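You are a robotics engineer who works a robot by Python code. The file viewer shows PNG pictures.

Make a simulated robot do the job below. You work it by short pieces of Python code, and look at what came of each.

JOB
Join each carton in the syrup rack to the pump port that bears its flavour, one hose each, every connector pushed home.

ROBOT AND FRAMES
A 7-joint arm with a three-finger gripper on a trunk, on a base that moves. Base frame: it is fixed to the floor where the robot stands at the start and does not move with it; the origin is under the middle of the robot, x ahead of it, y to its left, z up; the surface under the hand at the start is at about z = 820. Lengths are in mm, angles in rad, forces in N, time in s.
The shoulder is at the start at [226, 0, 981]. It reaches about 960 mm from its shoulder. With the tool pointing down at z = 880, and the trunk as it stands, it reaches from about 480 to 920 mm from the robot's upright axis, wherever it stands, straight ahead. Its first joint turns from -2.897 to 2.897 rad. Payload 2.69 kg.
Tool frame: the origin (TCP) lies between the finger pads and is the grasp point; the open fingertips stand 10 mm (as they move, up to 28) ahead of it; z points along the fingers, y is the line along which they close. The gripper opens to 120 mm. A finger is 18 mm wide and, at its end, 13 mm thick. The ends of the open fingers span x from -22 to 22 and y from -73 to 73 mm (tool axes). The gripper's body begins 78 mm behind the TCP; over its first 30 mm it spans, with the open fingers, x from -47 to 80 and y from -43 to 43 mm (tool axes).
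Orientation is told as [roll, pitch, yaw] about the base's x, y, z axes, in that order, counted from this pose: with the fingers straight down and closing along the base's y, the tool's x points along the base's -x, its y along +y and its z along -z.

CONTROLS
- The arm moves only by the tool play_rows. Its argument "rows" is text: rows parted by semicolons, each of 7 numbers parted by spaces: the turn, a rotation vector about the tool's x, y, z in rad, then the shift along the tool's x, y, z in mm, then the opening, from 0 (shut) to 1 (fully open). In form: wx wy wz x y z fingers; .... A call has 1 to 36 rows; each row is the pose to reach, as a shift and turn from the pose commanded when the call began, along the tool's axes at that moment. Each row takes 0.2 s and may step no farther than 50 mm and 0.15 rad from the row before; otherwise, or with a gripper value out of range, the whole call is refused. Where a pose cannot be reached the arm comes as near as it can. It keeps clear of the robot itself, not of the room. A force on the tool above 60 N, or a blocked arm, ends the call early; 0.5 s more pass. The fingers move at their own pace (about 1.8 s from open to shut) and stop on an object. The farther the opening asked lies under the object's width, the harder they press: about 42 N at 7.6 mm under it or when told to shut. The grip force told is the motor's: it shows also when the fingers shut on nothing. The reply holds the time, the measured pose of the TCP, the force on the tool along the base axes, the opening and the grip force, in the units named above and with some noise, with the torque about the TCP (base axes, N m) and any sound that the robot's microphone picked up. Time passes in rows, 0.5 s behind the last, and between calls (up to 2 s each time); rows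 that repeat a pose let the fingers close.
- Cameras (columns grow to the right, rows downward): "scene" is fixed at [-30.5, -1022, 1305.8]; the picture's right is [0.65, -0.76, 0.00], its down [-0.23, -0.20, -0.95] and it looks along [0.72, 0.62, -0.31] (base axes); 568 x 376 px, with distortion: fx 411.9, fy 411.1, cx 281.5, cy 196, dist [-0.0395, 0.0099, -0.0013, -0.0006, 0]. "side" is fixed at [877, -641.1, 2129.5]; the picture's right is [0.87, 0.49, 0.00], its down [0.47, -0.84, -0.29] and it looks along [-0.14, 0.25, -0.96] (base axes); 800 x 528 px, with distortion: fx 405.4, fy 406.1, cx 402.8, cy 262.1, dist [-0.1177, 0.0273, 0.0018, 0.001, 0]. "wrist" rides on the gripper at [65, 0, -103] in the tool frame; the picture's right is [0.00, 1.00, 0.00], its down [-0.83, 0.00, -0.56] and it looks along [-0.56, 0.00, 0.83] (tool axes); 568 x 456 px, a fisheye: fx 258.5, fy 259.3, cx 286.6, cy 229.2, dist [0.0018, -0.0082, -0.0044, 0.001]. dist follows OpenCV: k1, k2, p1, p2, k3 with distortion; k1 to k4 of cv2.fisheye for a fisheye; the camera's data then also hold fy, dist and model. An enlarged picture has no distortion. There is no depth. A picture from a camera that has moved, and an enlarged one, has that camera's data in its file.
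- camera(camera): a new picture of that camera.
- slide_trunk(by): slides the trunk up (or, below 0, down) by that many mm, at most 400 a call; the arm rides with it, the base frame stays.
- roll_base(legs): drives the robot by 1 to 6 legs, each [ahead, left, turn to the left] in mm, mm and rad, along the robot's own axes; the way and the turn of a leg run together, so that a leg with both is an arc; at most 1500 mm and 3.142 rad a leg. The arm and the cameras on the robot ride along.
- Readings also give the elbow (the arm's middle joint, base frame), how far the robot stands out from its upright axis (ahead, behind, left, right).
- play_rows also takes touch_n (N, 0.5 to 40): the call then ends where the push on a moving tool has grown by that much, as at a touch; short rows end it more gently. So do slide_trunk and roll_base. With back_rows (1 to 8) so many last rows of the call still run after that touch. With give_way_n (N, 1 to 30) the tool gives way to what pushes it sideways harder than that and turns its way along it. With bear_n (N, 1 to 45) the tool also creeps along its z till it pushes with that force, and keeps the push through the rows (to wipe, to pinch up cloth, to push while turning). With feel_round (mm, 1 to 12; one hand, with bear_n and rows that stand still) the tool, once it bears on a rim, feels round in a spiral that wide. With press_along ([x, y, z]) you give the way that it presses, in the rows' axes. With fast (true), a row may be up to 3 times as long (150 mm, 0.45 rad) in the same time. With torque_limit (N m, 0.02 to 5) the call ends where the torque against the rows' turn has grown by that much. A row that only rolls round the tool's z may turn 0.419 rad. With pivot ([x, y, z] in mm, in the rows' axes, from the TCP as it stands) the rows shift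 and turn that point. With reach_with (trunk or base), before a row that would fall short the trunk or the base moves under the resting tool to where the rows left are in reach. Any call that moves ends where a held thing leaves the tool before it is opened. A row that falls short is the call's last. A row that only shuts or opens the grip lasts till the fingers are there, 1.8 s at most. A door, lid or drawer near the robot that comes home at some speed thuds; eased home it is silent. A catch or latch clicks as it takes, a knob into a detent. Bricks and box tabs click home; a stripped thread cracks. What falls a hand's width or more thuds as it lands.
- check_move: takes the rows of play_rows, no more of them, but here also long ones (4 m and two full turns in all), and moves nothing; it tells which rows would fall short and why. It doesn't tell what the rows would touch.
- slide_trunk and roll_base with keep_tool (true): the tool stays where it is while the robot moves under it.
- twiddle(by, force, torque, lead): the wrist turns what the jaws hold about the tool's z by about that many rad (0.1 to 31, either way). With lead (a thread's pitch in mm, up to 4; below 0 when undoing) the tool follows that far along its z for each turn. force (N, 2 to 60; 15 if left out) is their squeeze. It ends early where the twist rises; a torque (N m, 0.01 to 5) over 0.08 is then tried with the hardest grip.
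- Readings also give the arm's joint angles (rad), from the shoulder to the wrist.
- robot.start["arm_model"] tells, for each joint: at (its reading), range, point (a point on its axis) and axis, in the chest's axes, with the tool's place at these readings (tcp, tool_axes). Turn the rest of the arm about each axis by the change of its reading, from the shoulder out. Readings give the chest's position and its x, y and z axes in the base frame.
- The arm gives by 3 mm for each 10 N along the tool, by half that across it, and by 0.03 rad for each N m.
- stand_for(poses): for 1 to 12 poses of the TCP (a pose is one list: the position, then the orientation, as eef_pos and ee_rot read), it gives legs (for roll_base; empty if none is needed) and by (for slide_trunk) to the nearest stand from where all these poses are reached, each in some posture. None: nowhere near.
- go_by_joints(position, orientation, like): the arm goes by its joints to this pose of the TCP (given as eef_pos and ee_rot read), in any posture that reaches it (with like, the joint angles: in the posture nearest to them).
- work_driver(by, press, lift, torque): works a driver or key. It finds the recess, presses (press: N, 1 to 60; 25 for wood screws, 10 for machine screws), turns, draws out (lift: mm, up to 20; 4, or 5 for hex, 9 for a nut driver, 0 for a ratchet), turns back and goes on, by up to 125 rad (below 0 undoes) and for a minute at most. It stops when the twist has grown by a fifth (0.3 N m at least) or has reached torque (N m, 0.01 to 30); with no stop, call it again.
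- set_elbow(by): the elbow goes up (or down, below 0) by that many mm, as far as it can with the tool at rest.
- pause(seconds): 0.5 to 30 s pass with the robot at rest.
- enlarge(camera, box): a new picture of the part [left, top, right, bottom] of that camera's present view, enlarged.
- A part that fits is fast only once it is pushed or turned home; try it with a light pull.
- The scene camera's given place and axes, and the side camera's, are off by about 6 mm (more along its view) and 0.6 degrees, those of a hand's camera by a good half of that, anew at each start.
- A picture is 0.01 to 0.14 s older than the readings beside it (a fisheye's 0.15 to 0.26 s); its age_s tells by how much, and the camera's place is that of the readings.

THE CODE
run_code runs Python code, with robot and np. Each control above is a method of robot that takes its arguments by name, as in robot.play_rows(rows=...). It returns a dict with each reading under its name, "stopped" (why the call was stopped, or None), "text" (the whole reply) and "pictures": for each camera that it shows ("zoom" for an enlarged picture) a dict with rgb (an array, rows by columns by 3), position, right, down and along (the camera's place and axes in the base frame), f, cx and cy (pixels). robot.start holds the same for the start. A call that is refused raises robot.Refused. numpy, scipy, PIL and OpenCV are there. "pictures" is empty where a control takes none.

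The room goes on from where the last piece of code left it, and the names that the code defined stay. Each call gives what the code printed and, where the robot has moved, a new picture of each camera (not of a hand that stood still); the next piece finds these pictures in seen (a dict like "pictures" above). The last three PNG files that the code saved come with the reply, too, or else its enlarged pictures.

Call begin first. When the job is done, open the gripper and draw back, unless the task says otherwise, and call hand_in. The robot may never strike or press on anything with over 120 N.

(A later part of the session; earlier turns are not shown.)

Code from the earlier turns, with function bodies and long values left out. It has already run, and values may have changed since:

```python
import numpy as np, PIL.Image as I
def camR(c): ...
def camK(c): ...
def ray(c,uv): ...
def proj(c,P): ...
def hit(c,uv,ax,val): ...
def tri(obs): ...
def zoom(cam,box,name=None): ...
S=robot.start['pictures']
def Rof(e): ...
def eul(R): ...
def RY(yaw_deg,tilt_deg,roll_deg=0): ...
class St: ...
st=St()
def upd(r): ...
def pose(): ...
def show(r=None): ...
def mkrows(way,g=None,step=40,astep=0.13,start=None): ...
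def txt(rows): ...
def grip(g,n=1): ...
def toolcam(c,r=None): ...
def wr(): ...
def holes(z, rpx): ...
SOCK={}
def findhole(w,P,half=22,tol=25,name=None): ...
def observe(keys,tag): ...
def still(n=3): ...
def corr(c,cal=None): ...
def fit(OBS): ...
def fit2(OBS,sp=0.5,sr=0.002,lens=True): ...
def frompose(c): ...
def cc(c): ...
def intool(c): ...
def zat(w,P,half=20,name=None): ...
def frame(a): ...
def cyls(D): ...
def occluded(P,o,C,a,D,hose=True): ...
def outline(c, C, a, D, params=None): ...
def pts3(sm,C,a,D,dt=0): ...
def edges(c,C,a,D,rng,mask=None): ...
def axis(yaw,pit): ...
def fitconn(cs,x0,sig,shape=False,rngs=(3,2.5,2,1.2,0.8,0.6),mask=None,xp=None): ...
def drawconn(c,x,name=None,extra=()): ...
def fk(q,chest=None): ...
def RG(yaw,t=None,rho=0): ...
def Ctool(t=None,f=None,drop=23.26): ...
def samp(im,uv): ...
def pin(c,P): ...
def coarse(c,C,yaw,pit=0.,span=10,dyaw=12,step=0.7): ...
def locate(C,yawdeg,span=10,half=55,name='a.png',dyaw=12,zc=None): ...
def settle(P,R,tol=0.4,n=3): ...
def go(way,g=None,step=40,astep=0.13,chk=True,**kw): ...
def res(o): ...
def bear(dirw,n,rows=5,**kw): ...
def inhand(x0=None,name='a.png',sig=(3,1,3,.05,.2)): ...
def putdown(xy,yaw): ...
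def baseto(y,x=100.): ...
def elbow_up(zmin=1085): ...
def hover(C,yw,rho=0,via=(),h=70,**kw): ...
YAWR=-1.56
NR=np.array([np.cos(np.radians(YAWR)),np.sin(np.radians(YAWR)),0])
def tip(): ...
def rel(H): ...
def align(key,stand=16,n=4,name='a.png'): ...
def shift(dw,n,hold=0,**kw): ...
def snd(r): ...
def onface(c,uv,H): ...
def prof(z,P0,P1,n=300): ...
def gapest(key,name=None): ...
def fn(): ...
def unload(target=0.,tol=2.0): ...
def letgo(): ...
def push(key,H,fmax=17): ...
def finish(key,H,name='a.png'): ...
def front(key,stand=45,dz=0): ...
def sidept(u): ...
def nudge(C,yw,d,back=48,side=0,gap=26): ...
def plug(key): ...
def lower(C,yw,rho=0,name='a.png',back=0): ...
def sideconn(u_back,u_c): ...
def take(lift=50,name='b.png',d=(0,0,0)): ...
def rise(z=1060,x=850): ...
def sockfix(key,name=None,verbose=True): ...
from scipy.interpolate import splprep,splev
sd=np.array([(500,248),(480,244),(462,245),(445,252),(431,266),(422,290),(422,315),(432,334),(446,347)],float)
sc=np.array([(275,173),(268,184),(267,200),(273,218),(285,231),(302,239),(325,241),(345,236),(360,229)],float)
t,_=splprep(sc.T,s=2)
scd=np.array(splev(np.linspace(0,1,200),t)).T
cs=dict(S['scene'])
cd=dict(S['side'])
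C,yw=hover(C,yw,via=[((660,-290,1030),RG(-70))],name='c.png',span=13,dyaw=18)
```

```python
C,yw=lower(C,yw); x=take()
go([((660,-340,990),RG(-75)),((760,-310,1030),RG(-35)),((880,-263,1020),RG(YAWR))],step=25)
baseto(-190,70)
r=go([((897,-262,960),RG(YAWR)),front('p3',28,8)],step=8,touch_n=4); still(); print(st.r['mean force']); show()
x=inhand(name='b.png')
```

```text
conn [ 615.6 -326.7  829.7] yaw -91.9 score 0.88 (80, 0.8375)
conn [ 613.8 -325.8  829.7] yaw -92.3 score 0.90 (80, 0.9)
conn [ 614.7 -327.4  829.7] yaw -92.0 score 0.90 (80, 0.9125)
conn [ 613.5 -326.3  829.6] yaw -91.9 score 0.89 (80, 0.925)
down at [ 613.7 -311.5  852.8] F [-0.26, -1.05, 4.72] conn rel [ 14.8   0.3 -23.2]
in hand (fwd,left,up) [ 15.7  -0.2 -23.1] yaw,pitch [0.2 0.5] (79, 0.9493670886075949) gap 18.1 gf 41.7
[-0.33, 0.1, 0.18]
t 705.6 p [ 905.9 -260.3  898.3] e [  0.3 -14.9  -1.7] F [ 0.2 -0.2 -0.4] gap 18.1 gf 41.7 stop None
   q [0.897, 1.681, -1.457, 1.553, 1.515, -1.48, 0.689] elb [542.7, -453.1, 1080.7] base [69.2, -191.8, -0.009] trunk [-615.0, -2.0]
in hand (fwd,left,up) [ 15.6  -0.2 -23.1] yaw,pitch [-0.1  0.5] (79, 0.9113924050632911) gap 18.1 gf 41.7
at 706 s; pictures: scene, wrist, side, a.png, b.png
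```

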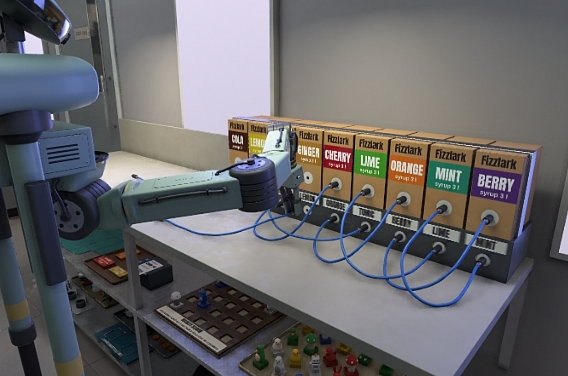

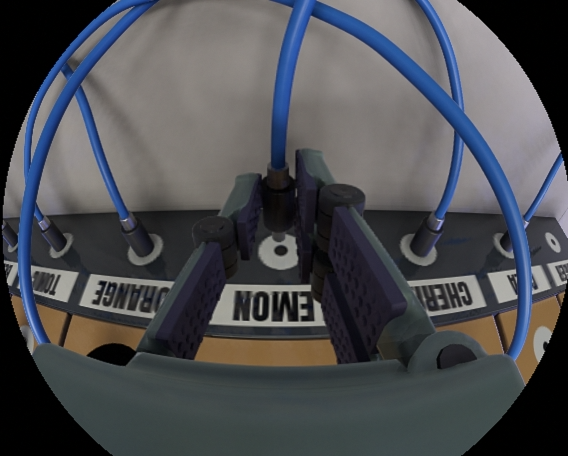

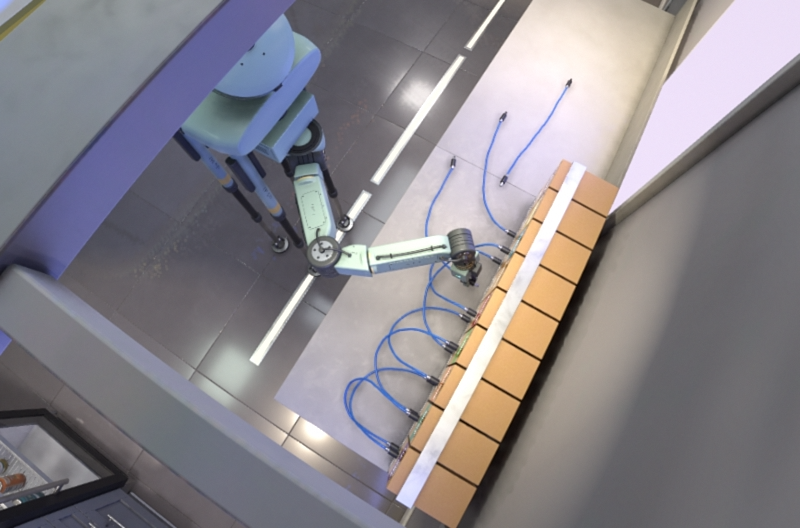

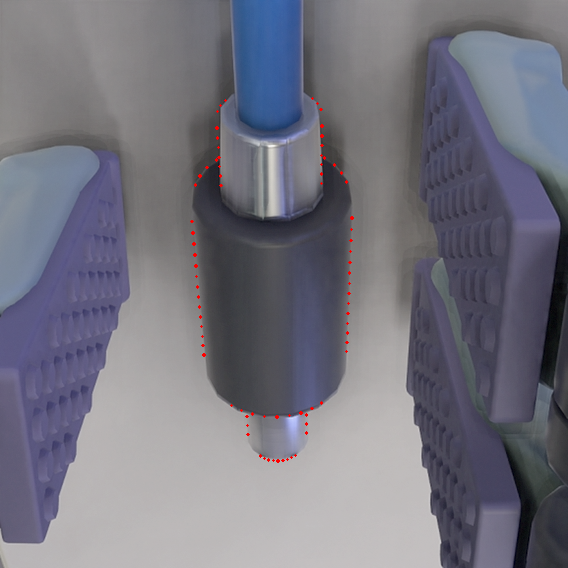

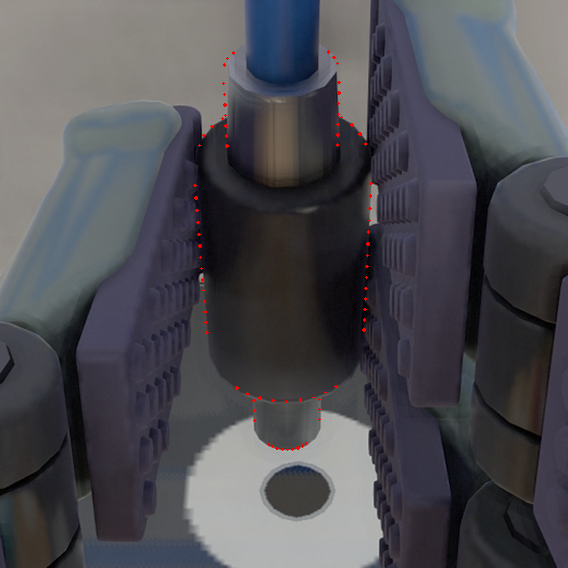

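```python
st.off=np.array([0.,0.4,-0.8]); plug('p3')
```

```text
target hole not seen []
 tip rel (in,left,up) [-27.8   0.   10.1] e [  0.3 -14.9  -1.7]
 seen ['p3'] offset [ 0.   0.9 -0.7] res 0.0
 tip rel (in,left,up) [-14.9  -1.5  -0.3] e [ -0.1 -15.4  -1.7]
 seen ['p3'] offset [ 0.   0.2 -0.7] res 0.0
 tip rel (in,left,up) [-18.2   0.    1.6] e [ -0.4 -14.9  -1.6]
 seen ['p3'] offset [0.4 0.3 0.1] res 0.0
 tip rel (in,left,up) [-14.8  -0.6  -1.5] e [  0.2 -15.1  -1.3]
 first push [ 8.   0.5 -1. ] [-3.65, 0.01, -0.32] []
   [ 9.5  0.3 -1.3] [-10.62, -0.16, 1.38] [-0.02, 0.23, -0.05] [] (4.8, 8.5)
   [11.4  0.5 -0.4] [-11.99, 0.2, 1.57] [-0.04, 0.25, -0.04] [] (4.3, 8.5)
   [14.2  0.6 -0.5] [-10.06, 0.36, 0.07] [-0.02, 0.25, 0.0] [] (1.6, 8.5)
   [16.2  0.3 -1.5] [-10.61, 0.77, 1.38] [0.0, 0.18, 0.03] ['heard: snap'] (0.3, 8.5)
   [16.2  0.2 -1.4] [-13.18, -0.27, 1.49] [-0.04, 0.24, 0.03] [] (0.1, 8.5)
   [16.2  0.3 -1.5] [-19.12, -1.38, 1.88] [-0.05, 0.32, 0.09] [] (0.1, 8.5)
home True
 pull 2.9 gap (0.2, 8.4) (0.3, 8.4) [0.02, 0.0, 0.08]
t 725.1 p [ 898.2 -261.   953. ] e [  0.  -20.1  -1.4] F [-0.5 -0.3 -0.3] gap 33.5 gf 0.1 stop None
   q [0.948, 1.749, -1.389, 1.628, 1.527, -1.477, 0.723] elb [527.1, -463.0, 1106.4] base [69.2, -191.8, -0.009] trunk [-615.0, -2.0]
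at 725 s; pictures: scene, wrist, side, b.png, c.png, a.png
```

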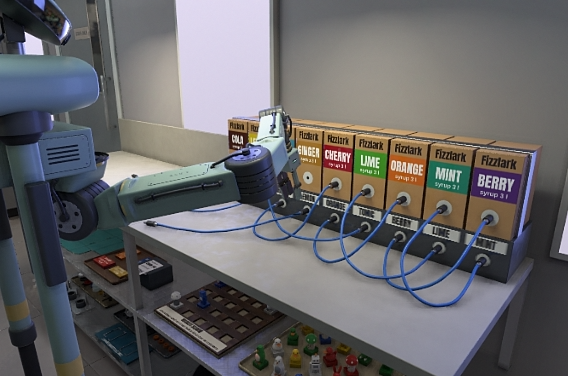

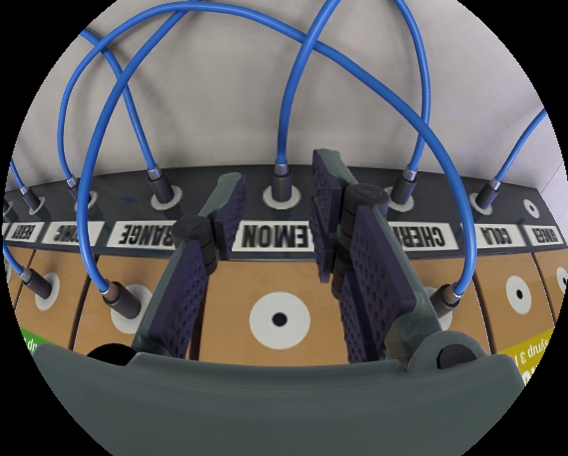

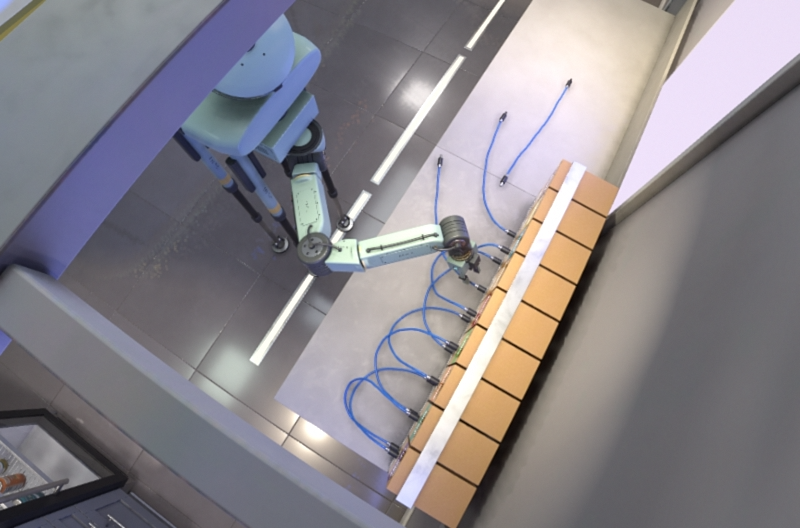

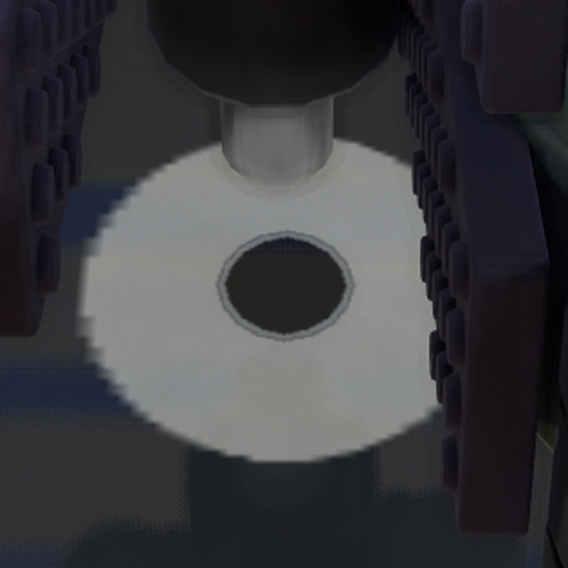

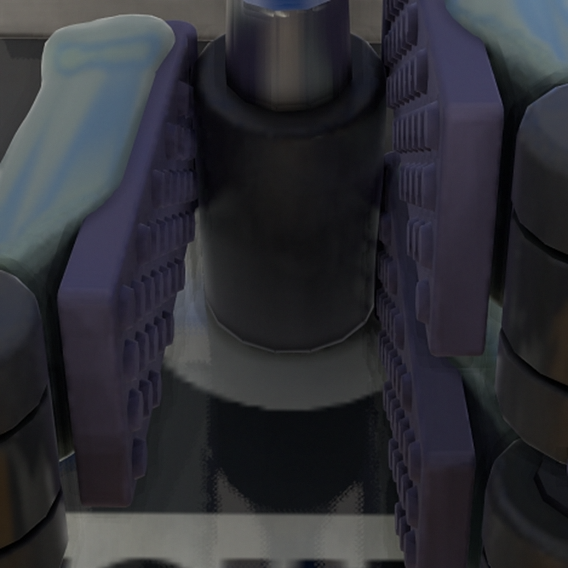

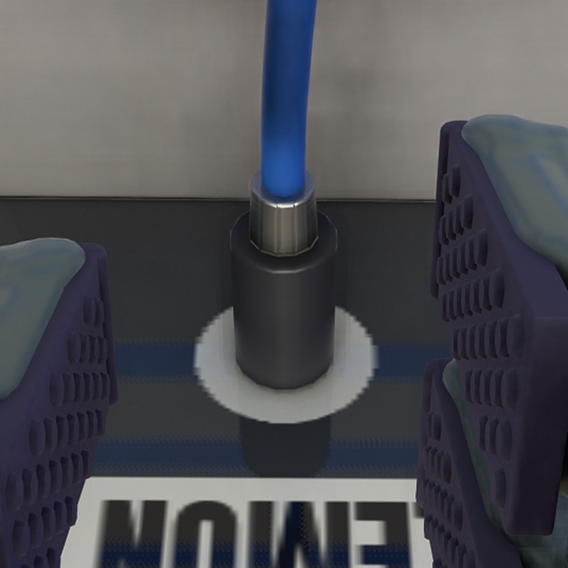

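```python
p,Q=pose(); go([((897,p[1],1070),None),((850,p[1],1070),None)],step=25)
C,yw=sideconn((509,172),(503,181)); print(C,yw)
baseto(40,80)
C,yw=hover(C,yw,via=[((850,120,1040),RG(-75))],name='c.png',span=13,dyaw=18); show()
C,yw=lower(C,yw); x=take()
go([((880,60,1000),RG(-88)),((890,-80,1050),RG(-85))],step=25)
baseto(-80,80)
go([((890,-250,1045),RG(-55)),((888,-262,1025),RG(-20)),front('c3',34,8)],step=22); still(); print(st.r['mean force']); show()
x=inhand(name='b.png')
```

```text
[857.7 146.8 829.7] -95.05392491715874
conn [860.9 151.6 829.7] yaw -92.7 score 0.90 (88, 0.8409090909090909)
t 733.8 p [859.8 159.8 922.6] e [ -0.3 -15.2 -95.1] F [ 1.  -0.4  0. ] gap 33.5 gf 0.0 stop None
   q [0.386, 1.892, -1.669, 1.374, 1.777, -1.773, 2.616] elb [632.9, -55.7, 1149.5] base [77.1, 38.7, 0.003] trunk [-615.0, -2.0]
conn [860.8 151.2 829.7] yaw -92.4 score 0.86 (80, 0.875)
conn [861.2 151.9 829.7] yaw -92.4 score 0.84 (80, 0.875)
conn [860.7 152.5 829.1] yaw -92.4 score 0.85 (80, 0.85)
down at [861.2 167.4 852.3] F [-0.95, -0.51, 3.92] conn rel [ 14.9   0.1 -23.2]
in hand (fwd,left,up) [ 15.6  -0.3 -23.5] yaw,pitch [ 0.1 -0.6] (80, 0.875) gap 17.8 gf 42.0
[0.16, 0.58, -0.42]
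t 750.8 p [ 899.  -259.2 1008.1] e [  0.  -14.9  -1.5] F [-0.3  0.4 -0.6] gap 17.8 gf 42.2 stop None
   q [1.051, 1.836, -1.353, 1.389, 1.696, -1.588, 0.408] elb [506.9, -360.2, 1135.8] base [77.2, -79.9, 0.0] trunk [-614.0, -1.0]
in hand (fwd,left,up) [ 15.7  -0.2 -23.7] yaw,pitch [-0.5 -0.6] (80, 0.9) gap 17.8 gf 42.2
at 751 s; pictures: scene, wrist, side, c.png, a.png, b.png
```

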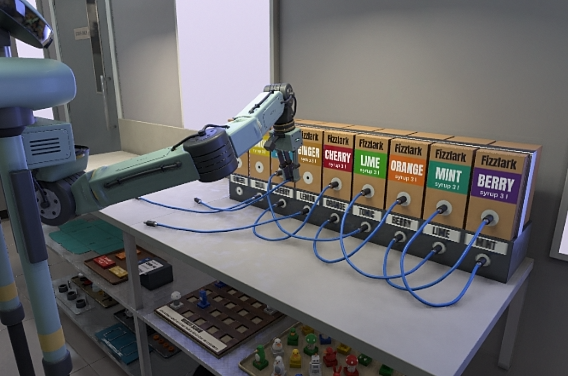

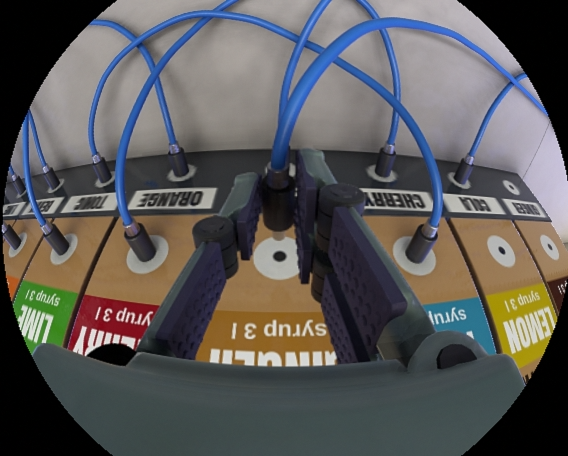

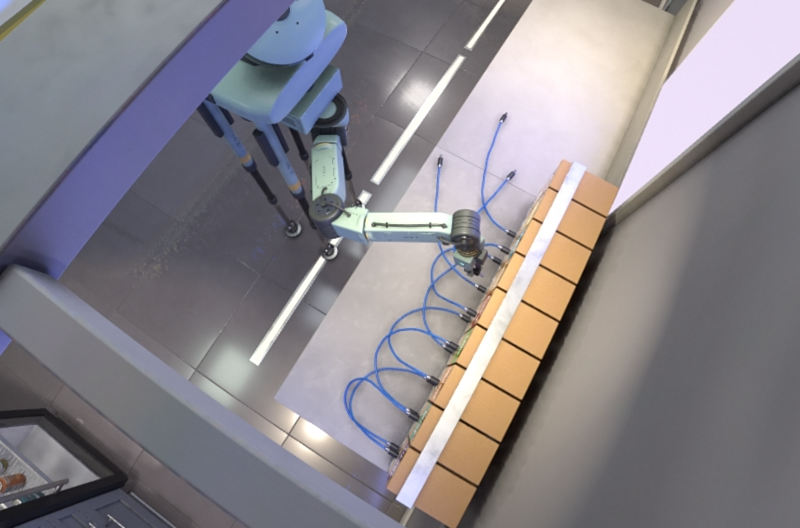

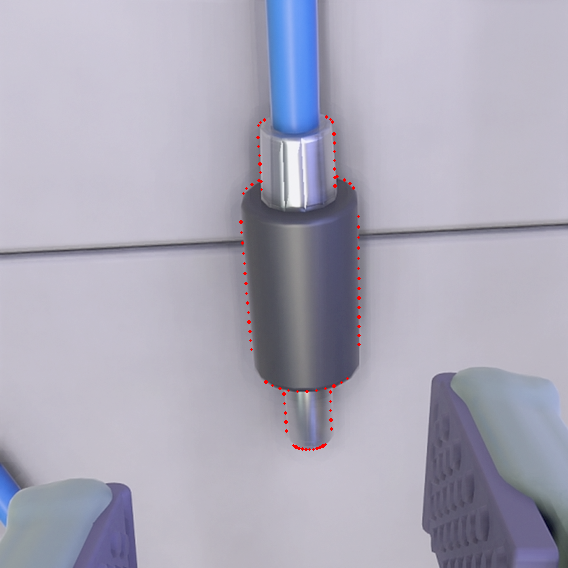

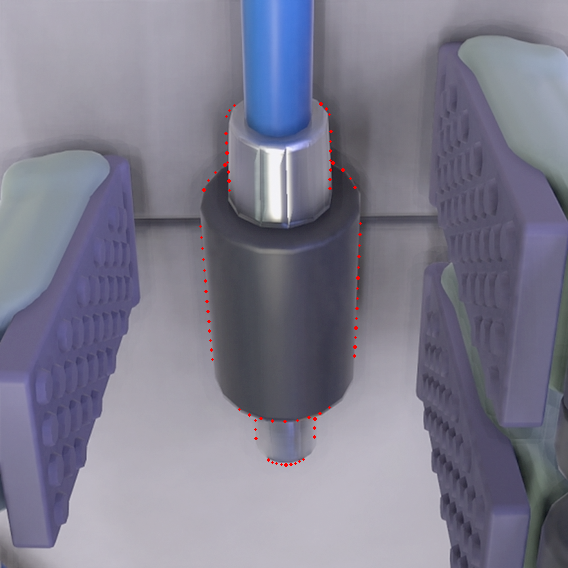

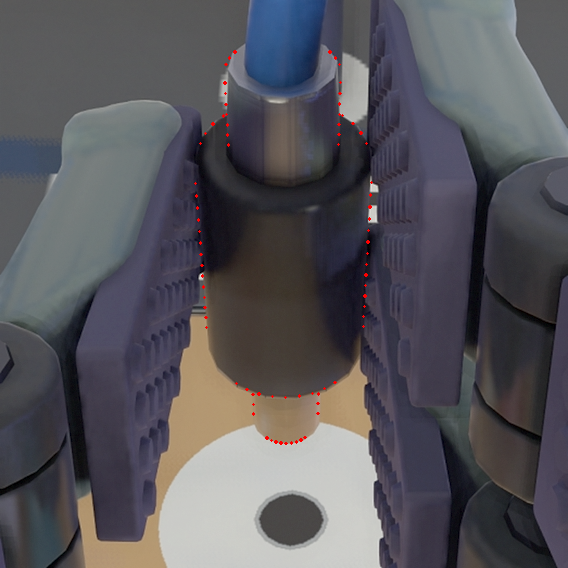

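```python
plug('c3')
```

```text
seen ['c3'] offset [-0.3  1.2 -1.6] res 0.0
 tip rel (in,left,up) [-34.4  -0.1  10. ] e [  0.  -14.9  -1.5]
 seen ['c3'] offset [ 0.3  1.6 -0. ] res 0.0
 tip rel (in,left,up) [-15.4  -0.5  -0.5] e [  0.  -14.9  -1.5]
 seen ['c3'] offset [ 0.2  0.3 -0.3] res 0.0
 tip rel (in,left,up) [-16.6   0.2   1.3] e [  0.  -14.9  -1.5]
 seen ['c3'] offset [ 0.1 -0.9 -0.6] res 0.0
 tip rel (in,left,up) [-14.9  -0.3  -1. ] e [  0.  -14.9  -1.5]
 first push [7.4 2.2 2.2] [-3.07, -0.1, -0.72] []
   [10.2  1.3  0.2] [-8.76, 0.55, -0.49] [0.02, 0.18, 0.04] [] (5.4, 8.5)
   [10.5  1.3 -0.4] [-10.98, 1.2, -0.63] [0.0, 0.22, 0.02] [] (4.8, 8.5)
   [11.5  2.7 -0.4] [-13.43, 1.09, 0.83] [0.01, 0.27, 0.01] [] (4.0, 8.5)
   [15.   1.5 -0.3] [-9.66, -0.19, -1.11] [-0.03, 0.26, -0.06] ['heard: snap'] (0.7, 8.5)
   [15.4  1.5 -0.3] [-11.37, 0.41, -0.26] [-0.01, 0.26, 0.02] [] (0.3, 8.5)
   [15.4  1.5 -0.4] [-15.01, -0.02, -0.06] [0.03, 0.32, 0.07] [] (0.3, 8.6)
home True
 pull 3.5 gap (0.5, 8.4) (0.5, 8.4) [0.63, -0.4, 0.11]
t 771.2 p [ 897.8 -259.8 1065.3] e [ -0.1 -19.9  -1.5] F [0.  0.  0.6] gap 33.7 gf 0.1 stop None
   q [1.077, 1.901, -1.288, 1.389, 1.716, -1.58, 0.408] elb [494.3, -356.7, 1159.8] base [77.2, -79.9, 0.0] trunk [-614.0, -1.0]
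at 771 s; pictures: scene, wrist, side, b.png, c.png, a.png
```

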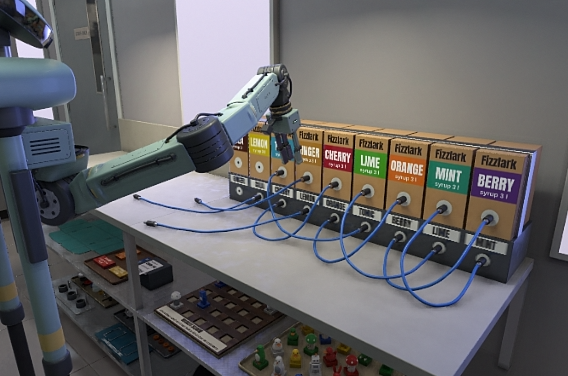

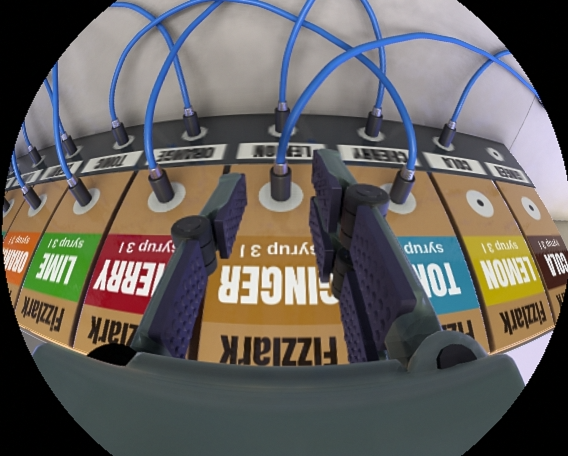

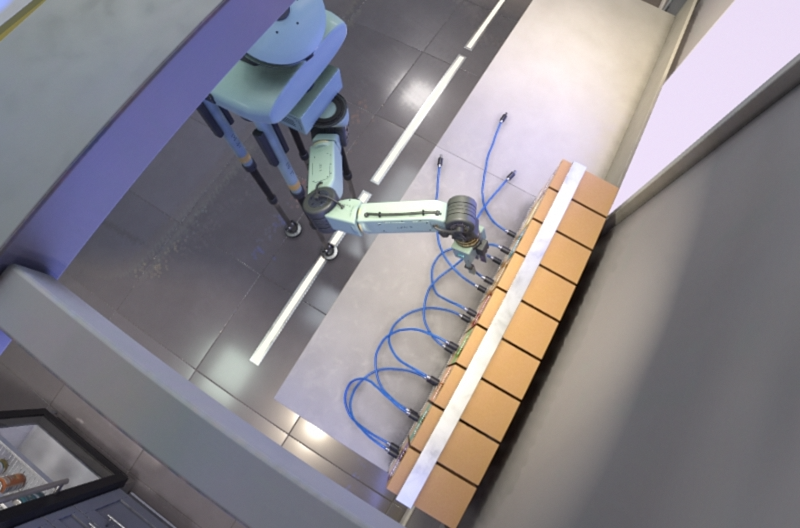

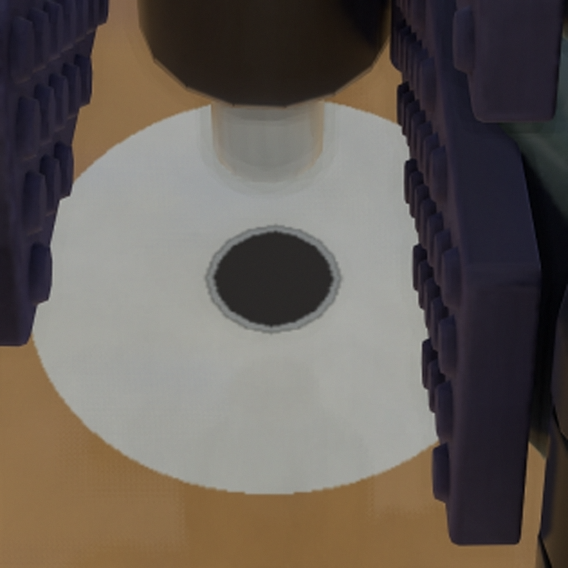

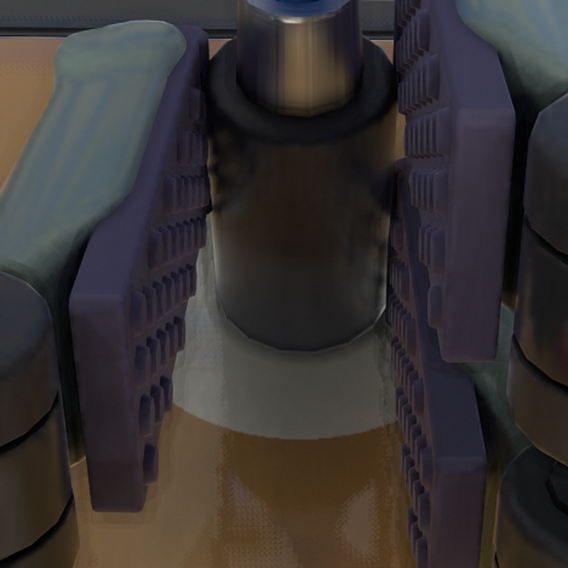

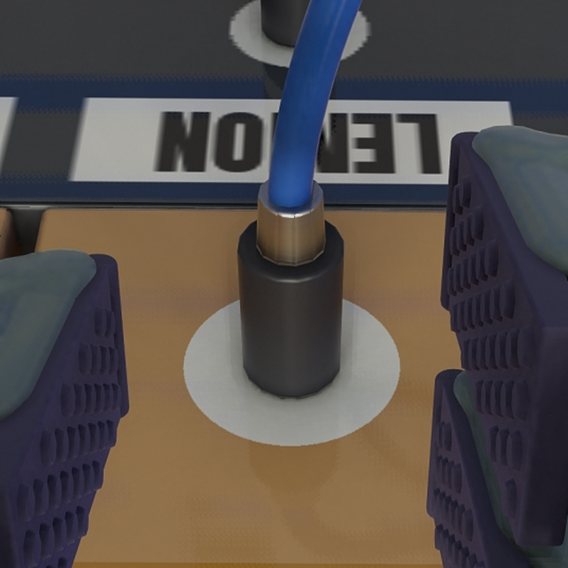

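```python
rise(1075,850)
C,yw=sideconn((504,183.5),(511,175.5)); print(C,yw)
baseto(20,80)
C,yw=hover(C,yw,via=[((860,140,1050),RG(70))],name='c.png',span=13,dyaw=18); show()
C,yw=lower(C,yw); x=take(lift=45,d=(0,-8,0))
go([((885,115,905),RG(45)),((897,80,903),RG(18)),front('p0',32,8)],step=20); still(); print(st.r['mean force']); show()
x=inhand(name='b.png')
```

```text
[874.  182.2 829.7] 78.22897549183783
conn [877.6 181.9 829.7] yaw 75.3 score 0.92 (88, 0.9772727272727273)
t 779.0 p [872.8 168.2 923.4] e [  0.1 -14.7  78.1] F [ 0.   0.2 -0.2] gap 33.7 gf 0.0 stop None
   q [0.623, 1.822, -1.536, 1.52, 1.934, -1.388, -0.463] elb [615.5, -152.3, 1125.2] base [78.5, 21.1, -0.001] trunk [-612.0, 1.0]
conn [875.8 181.1 829.7] yaw 75.3 score 0.84 (80, 0.9)
conn [876.3 180.1 829.3] yaw 75.3 score 0.81 (80, 0.875)
down at [873.1 165.4 852.5] F [0.73, -0.37, 4.58] conn rel [ 15.    0.6 -23.2]
in hand (fwd,left,up) [ 15.4  -0.3 -23.4] yaw,pitch [-0.1 -0.3] (80, 0.875) gap 18.2 gf 41.9
[-0.13, 0.07, -0.18]
t 789.7 p [911.   69.4 898.2] e [  0.2 -15.   -1.4] F [-0.2  0.3  0.6] gap 18.2 gf 41.5 stop None
   q [0.723, 1.881, -1.644, 1.6, 1.676, -1.326, 0.911] elb [589.5, -179.4, 1142.9] base [78.5, 21.1, -0.001] trunk [-612.0, 1.0]
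in hand (fwd,left,up) [ 15.5  -0.2 -23.6] yaw,pitch [ 0.3 -0.2] (80, 0.9) gap 18.2 gf 41.5
at 790 s; pictures: scene, wrist, side, c.png, a.png, b.png
```

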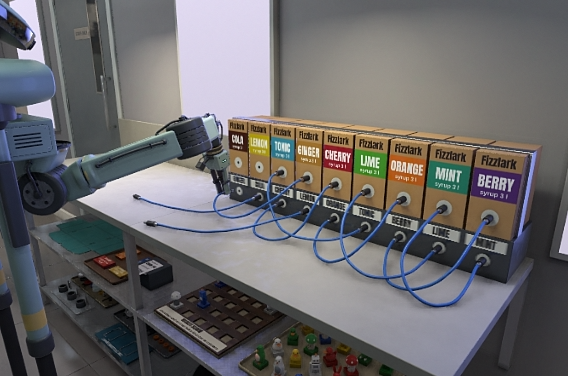

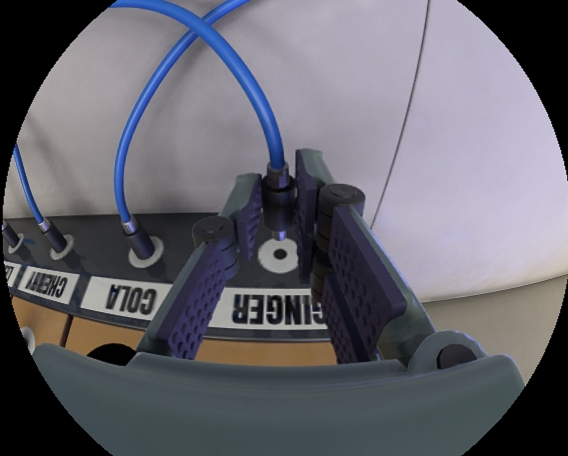

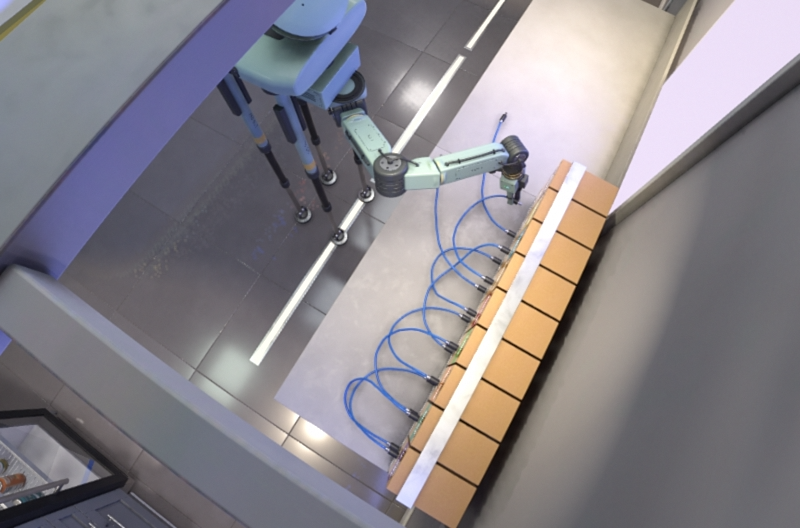

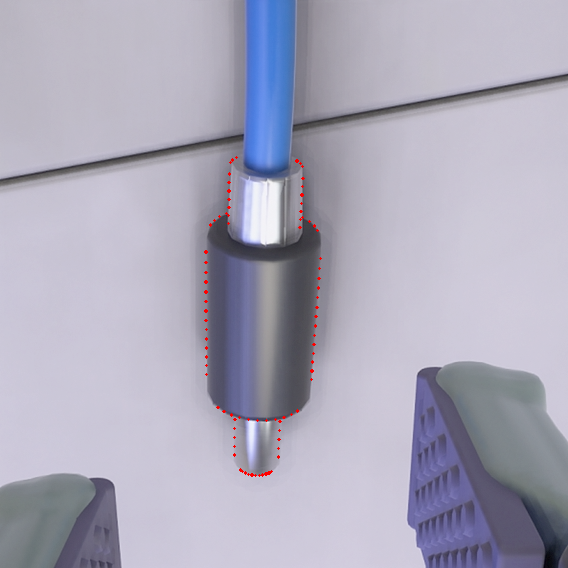

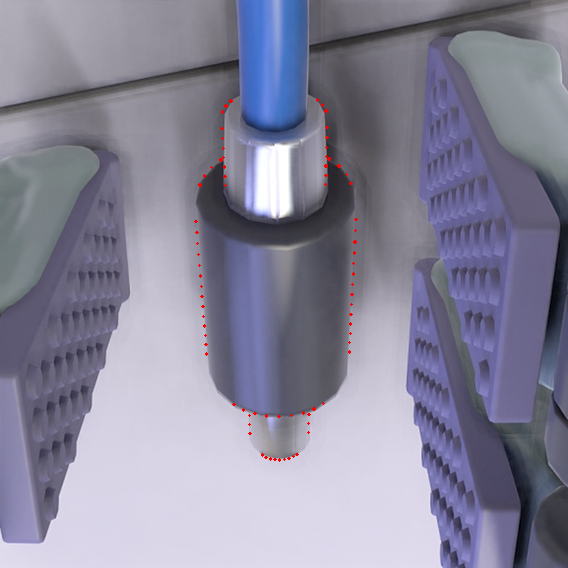

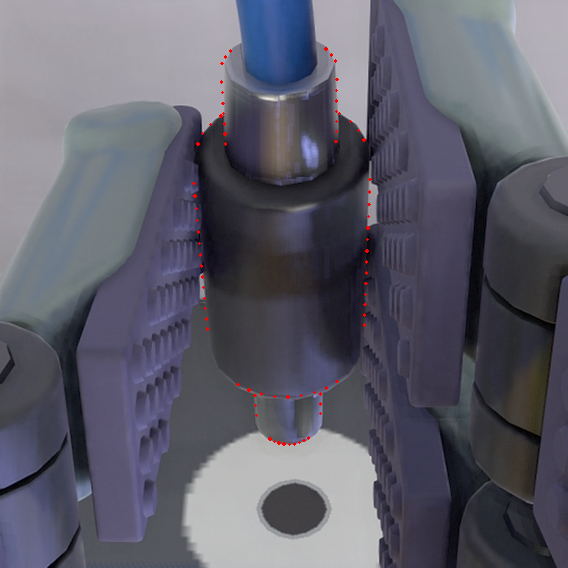

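```python
st.off=np.array([-0.3,0.4,-1.]); plug('p0')
```

```text
seen ['p0'] offset [-0.3  1.  -1. ] res 0.0
 tip rel (in,left,up) [-31.5  -0.3  10. ] e [  0.2 -15.   -1.4]
 seen ['p0'] offset [-0.1 -0.2 -0.4] res 0.0
 tip rel (in,left,up) [-15.9   0.5  -0.9] e [  0.1 -14.9  -1.8]
 seen ['p0'] offset [0.1 0.2 0. ] res 0.0
 tip rel (in,left,up) [-15.2   0.4  -0.7] e [  0.2 -14.8  -1.8]
 seen ['p0'] offset [-0.   0.  -0.3] res 0.0
 tip rel (in,left,up) [-16.8  -0.3   1.1] e [ -0.2 -15.2  -1.1]
 first push [ 7.6  1.3 -0.9] [-3.49, 1.69, -0.61] []
   [ 9.   0.2 -0.9] [-8.45, 1.49, -0.14] [0.04, 0.17, 0.12] [] (5.3, 8.5)
   [ 9.2  0.7 -0.7] [-10.46, 0.54, -0.23] [0.03, 0.22, -0.01] [] (4.6, 8.5)
   [9.7 1.8 0.6] [-12.02, 0.65, 0.3] [0.03, 0.25, -0.03] [] (3.9, 8.6)
   [14.2  0.8 -0.8] [-10.16, 0.55, 0.11] [0.05, 0.22, 0.02] ['heard: snap'] (1.2, 8.5)
   [14.9  0.9 -0.6] [-12.45, 0.3, -0.29] [0.01, 0.25, 0.06] [] (0.2, 8.6)
   [14.9  0.9 -0.7] [-15.71, 0.18, 0.02] [-0.01, 0.32, 0.09] [] (0.2, 8.6)
home True
 pull 3.6 gap (0.3, 8.5) (0.2, 8.5) [-0.03, 1.25, 0.37]
t 817.2 p [907.6  68.4 954.4] e [ -0.5 -20.   -1.6] F [-0.3 -0.7  0.4] gap 33.6 gf 0.1 stop None
   q [0.768, 1.92, -1.532, 1.656, 1.637, -1.374, 0.953] elb [574.8, -188.2, 1159.5] base [78.5, 21.1, -0.001] trunk [-612.0, 1.0]
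at 817 s; pictures: scene, wrist, side, b.png, c.png, a.png
```

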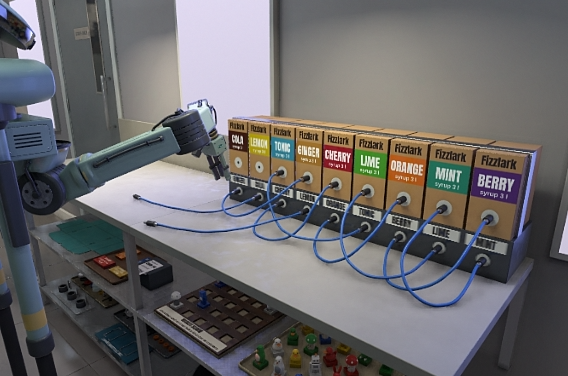

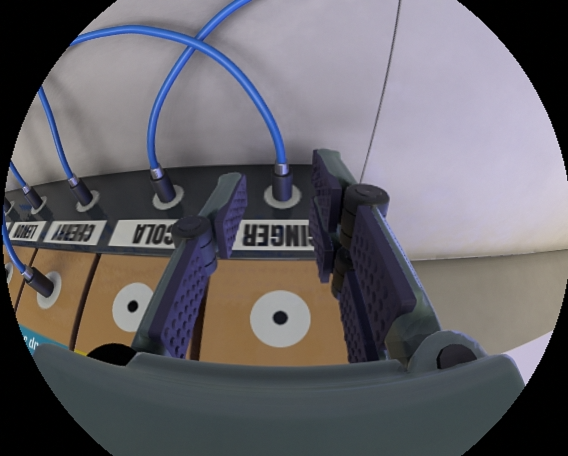

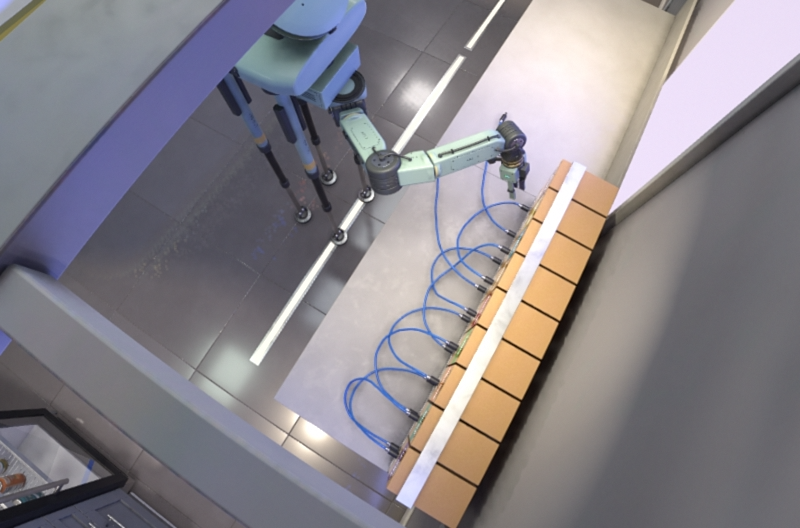

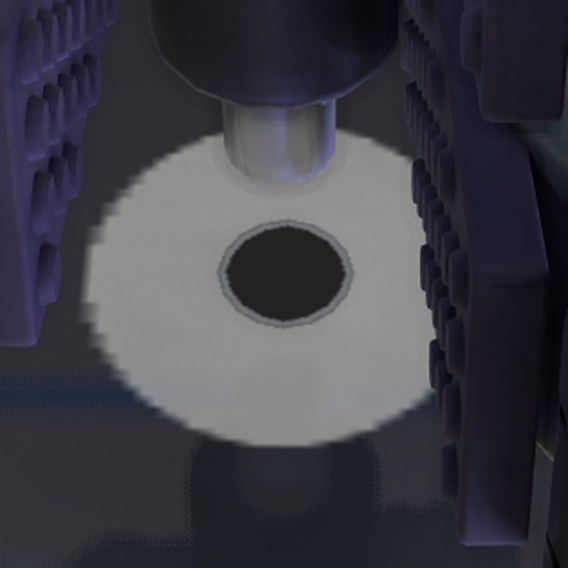

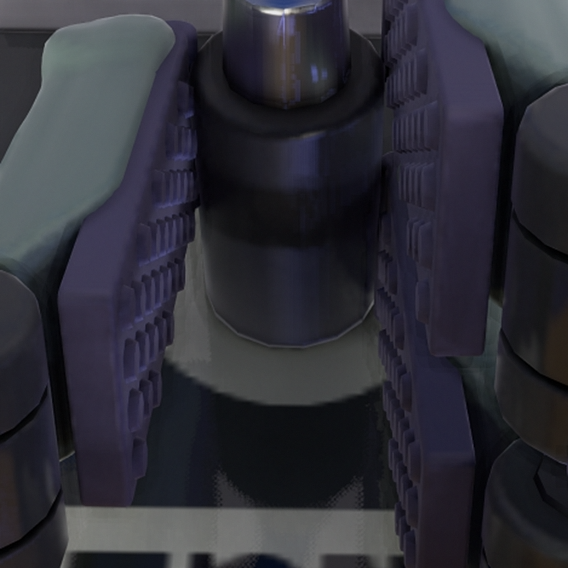

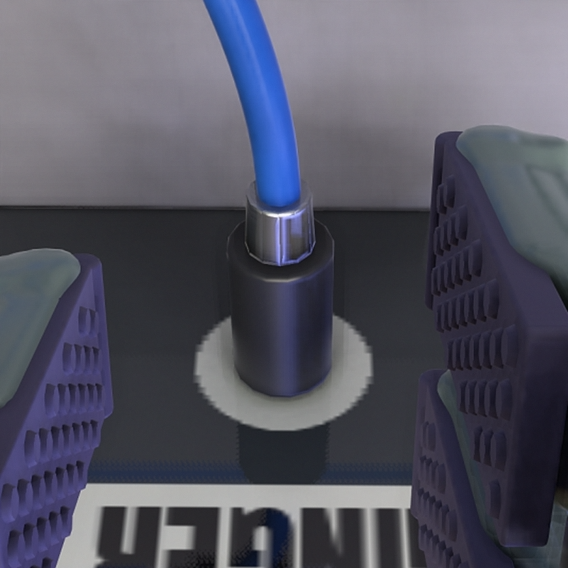

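```python
rise(1050,800)
C,yw=sideconn((438.5,172),(440,161.5)); print(C,yw)
baseto(-60,20)
C,yw=hover(C,yw,via=[((690,40,1030),RG(60)),((630,80,990),RG(105))],name='c.png',span=13,dyaw=18); show()
```

```text
[622.3 105.  829.7] 110.3074701391192
conn [624.7 105.1 829.7] yaw 109.0 score 0.90 (88, 0.9886363636363636)
t 825.7 p [628.1  91.2 924. ] e [ -0.1 -14.8 110. ] F [ 0.2 -1.  -0.2] gap 33.6 gf 0.0 stop None
   q [0.845, 1.805, -1.386, 2.072, 2.025, -1.412, -0.674] elb [507.5, -297.6, 1125.7] base [21.6, -63.4, 0.003] trunk [-613.0, 0.0]
at 826 s; pictures: scene, wrist, side, c.png
```

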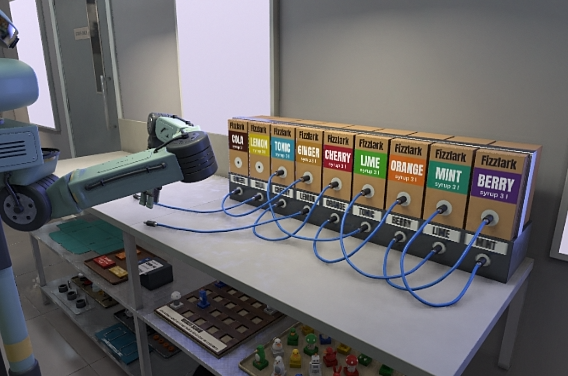

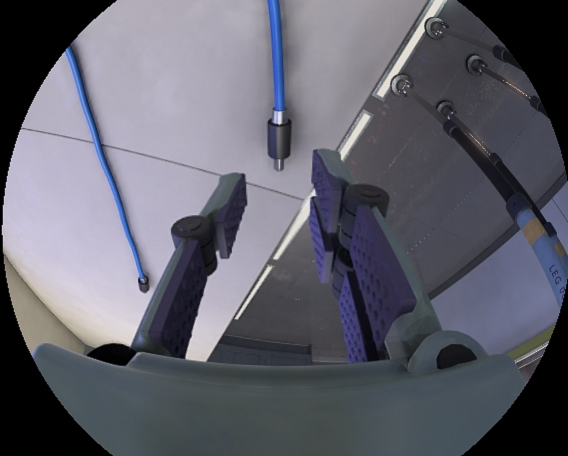

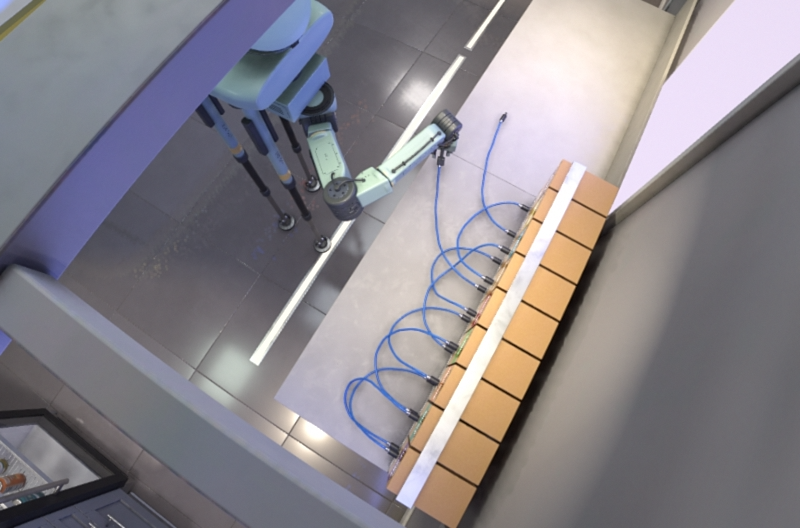

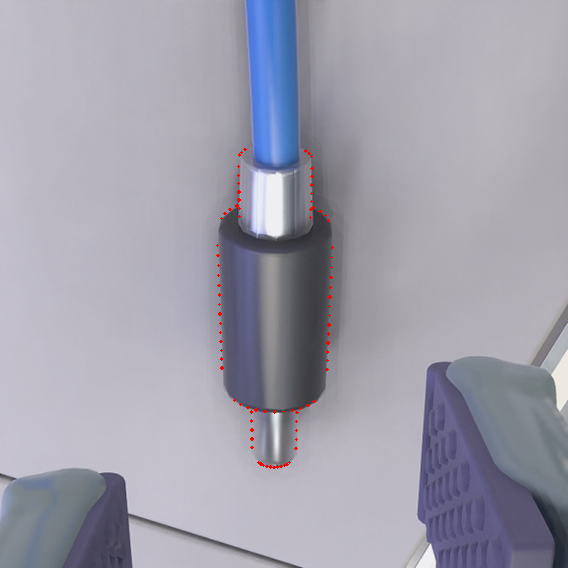

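```python
C,yw=lower(C,yw); x=take(d=(8,-18,0))
go([((680,30,985),RG(90)),((750,-10,1030),RG(55))],step=22)
baseto(-60,70)
go([((865,-38,1022),RG(15)),front('c1',34,8)],step=22); still(); print(st.r['mean force']); show()
x=inhand(name='b.png')
```

```text
conn [625.  104.7 829.7] yaw 109.1 score 0.80 (80, 0.9375)
conn [624.9 104.6 829. ] yaw 109.1 score 0.81 (80, 0.9375)
down at [630.8  90.  852.2] F [0.26, -0.52, 1.63] conn rel [ 15.8   0.8 -23.2]
in hand (fwd,left,up) [ 16.4  -0.2 -23. ] yaw,pitch [-0.2 -0.1] (80, 0.8875) gap 18.2 gf 42.2
[0.17, 0.18, 0.08]
t 840.6 p [ 904.7  -40.4 1007.1] e [ -0.1 -15.2  -1.5] F [0.3 0.1 0. ] gap 18.2 gf 42.1 stop None
   q [0.749, 1.911, -1.421, 1.473, 1.709, -1.559, 0.789] elb [567.9, -263.6, 1157.5] base [72.7, -56.7, -0.006] trunk [-613.0, 0.0]
in hand (fwd,left,up) [ 16.4  -0.2 -23.2] yaw,pitch [ 0.5 -0. ] (78, 0.8974358974358975) gap 18.2 gf 42.1
at 841 s; pictures: scene, wrist, side, a.png, b.png
```

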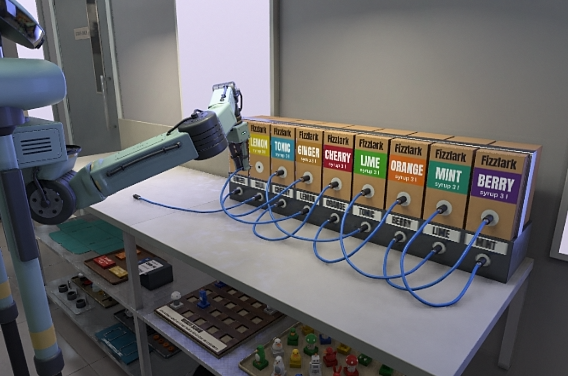

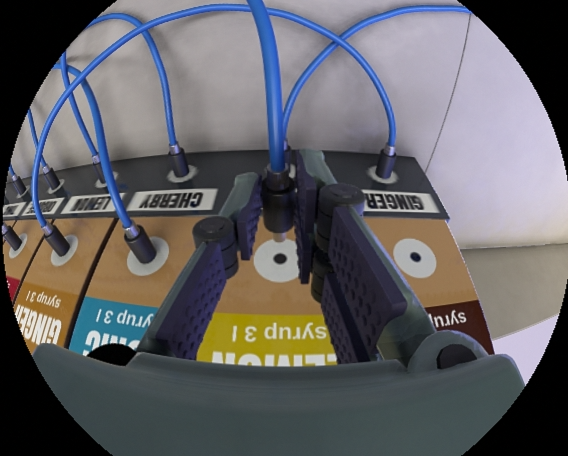

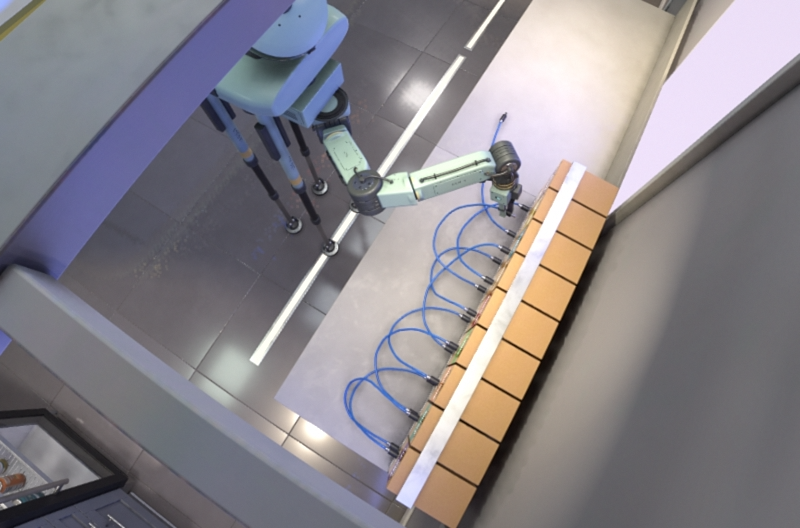

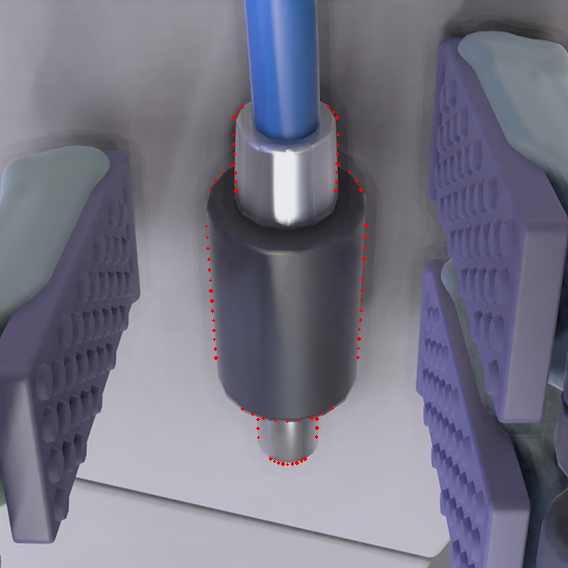

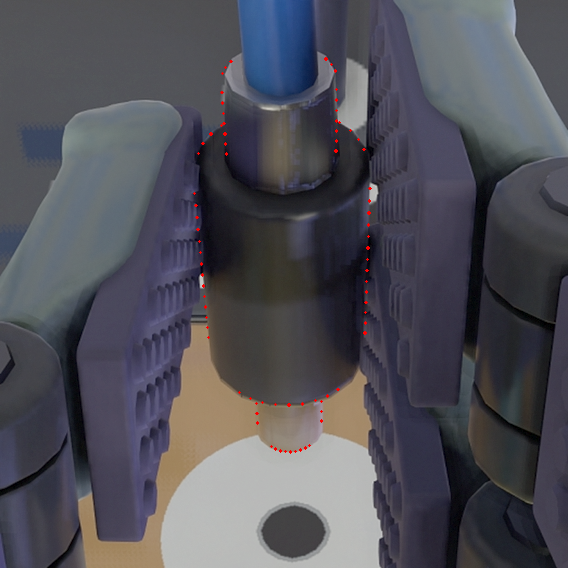

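```python
ok=plug('c1')
```

```text
seen ['c0', 'c1'] offset [ 0.1  0.6 -0.2] res 0.9
 tip rel (in,left,up) [-34.2   0.1   8.7] e [ -0.1 -15.2  -1.5]
 seen ['c0', 'c1'] offset [-0.5  0.9  0.4] res 0.8
 tip rel (in,left,up) [-16.   -0.6  -1.2] e [  0.  -14.8  -1.4]
 seen ['c0', 'c1'] offset [-0.8  0.3  0.5] res 1.1
 tip rel (in,left,up) [-16.8   0.3   1.1] e [ -0.1 -14.8  -1.4]
 seen ['c0', 'c1'] offset [-1.3  0.4 -0. ] res 2.2
 tip rel (in,left,up) [-15.2  -0.1   0. ] e [  0.1 -15.   -1.8]
 first push [ 8.4  0.  -1.1] [-3.12, 1.59, -0.87] []
   [10.8  1.2 -0.3] [-9.28, 1.89, -0.82] [0.02, 0.26, 0.03] [] (5.3, 8.5)
   [12.  -0.1 -1.3] [-12.51, 0.81, 0.69] [0.06, 0.23, 0.04] [] (4.5, 8.6)
   [13.1  0.  -0.7] [-11.01, 1.13, -0.64] [0.04, 0.19, 0.02] [] (2.8, 8.5)
   [15.9 -0.  -1.7] [-9.99, 0.94, -0.79] [0.04, 0.22, 0.0] ['heard: snap'] (0.3, 8.6)
   [16.   0.1 -1.6] [-14.27, 0.67, -1.27] [0.05, 0.27, 0.02] [] (0.2, 8.7)
   [15.9  0.  -1.7] [-18.87, 1.55, -1.6] [0.04, 0.38, 0.03] [] (0.2, 8.7)
home True
 pull 4.5 gap (0.5, 8.5) (0.5, 8.5) [0.22, 0.95, 0.27]
t 864.9 p [ 903.3  -39.  1062.1] e [ -0.1 -20.   -1.8] F [-0.6  0.6 -0.1] gap 33.6 gf 0.1 stop None
   q [0.759, 1.95, -1.325, 1.463, 1.679, -1.599, 0.791] elb [561.1, -262.1, 1173.4] base [72.7, -56.7, -0.006] trunk [-613.0, 0.0]
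at 865 s; pictures: scene, wrist, side, b.png, c.png, a.png
```

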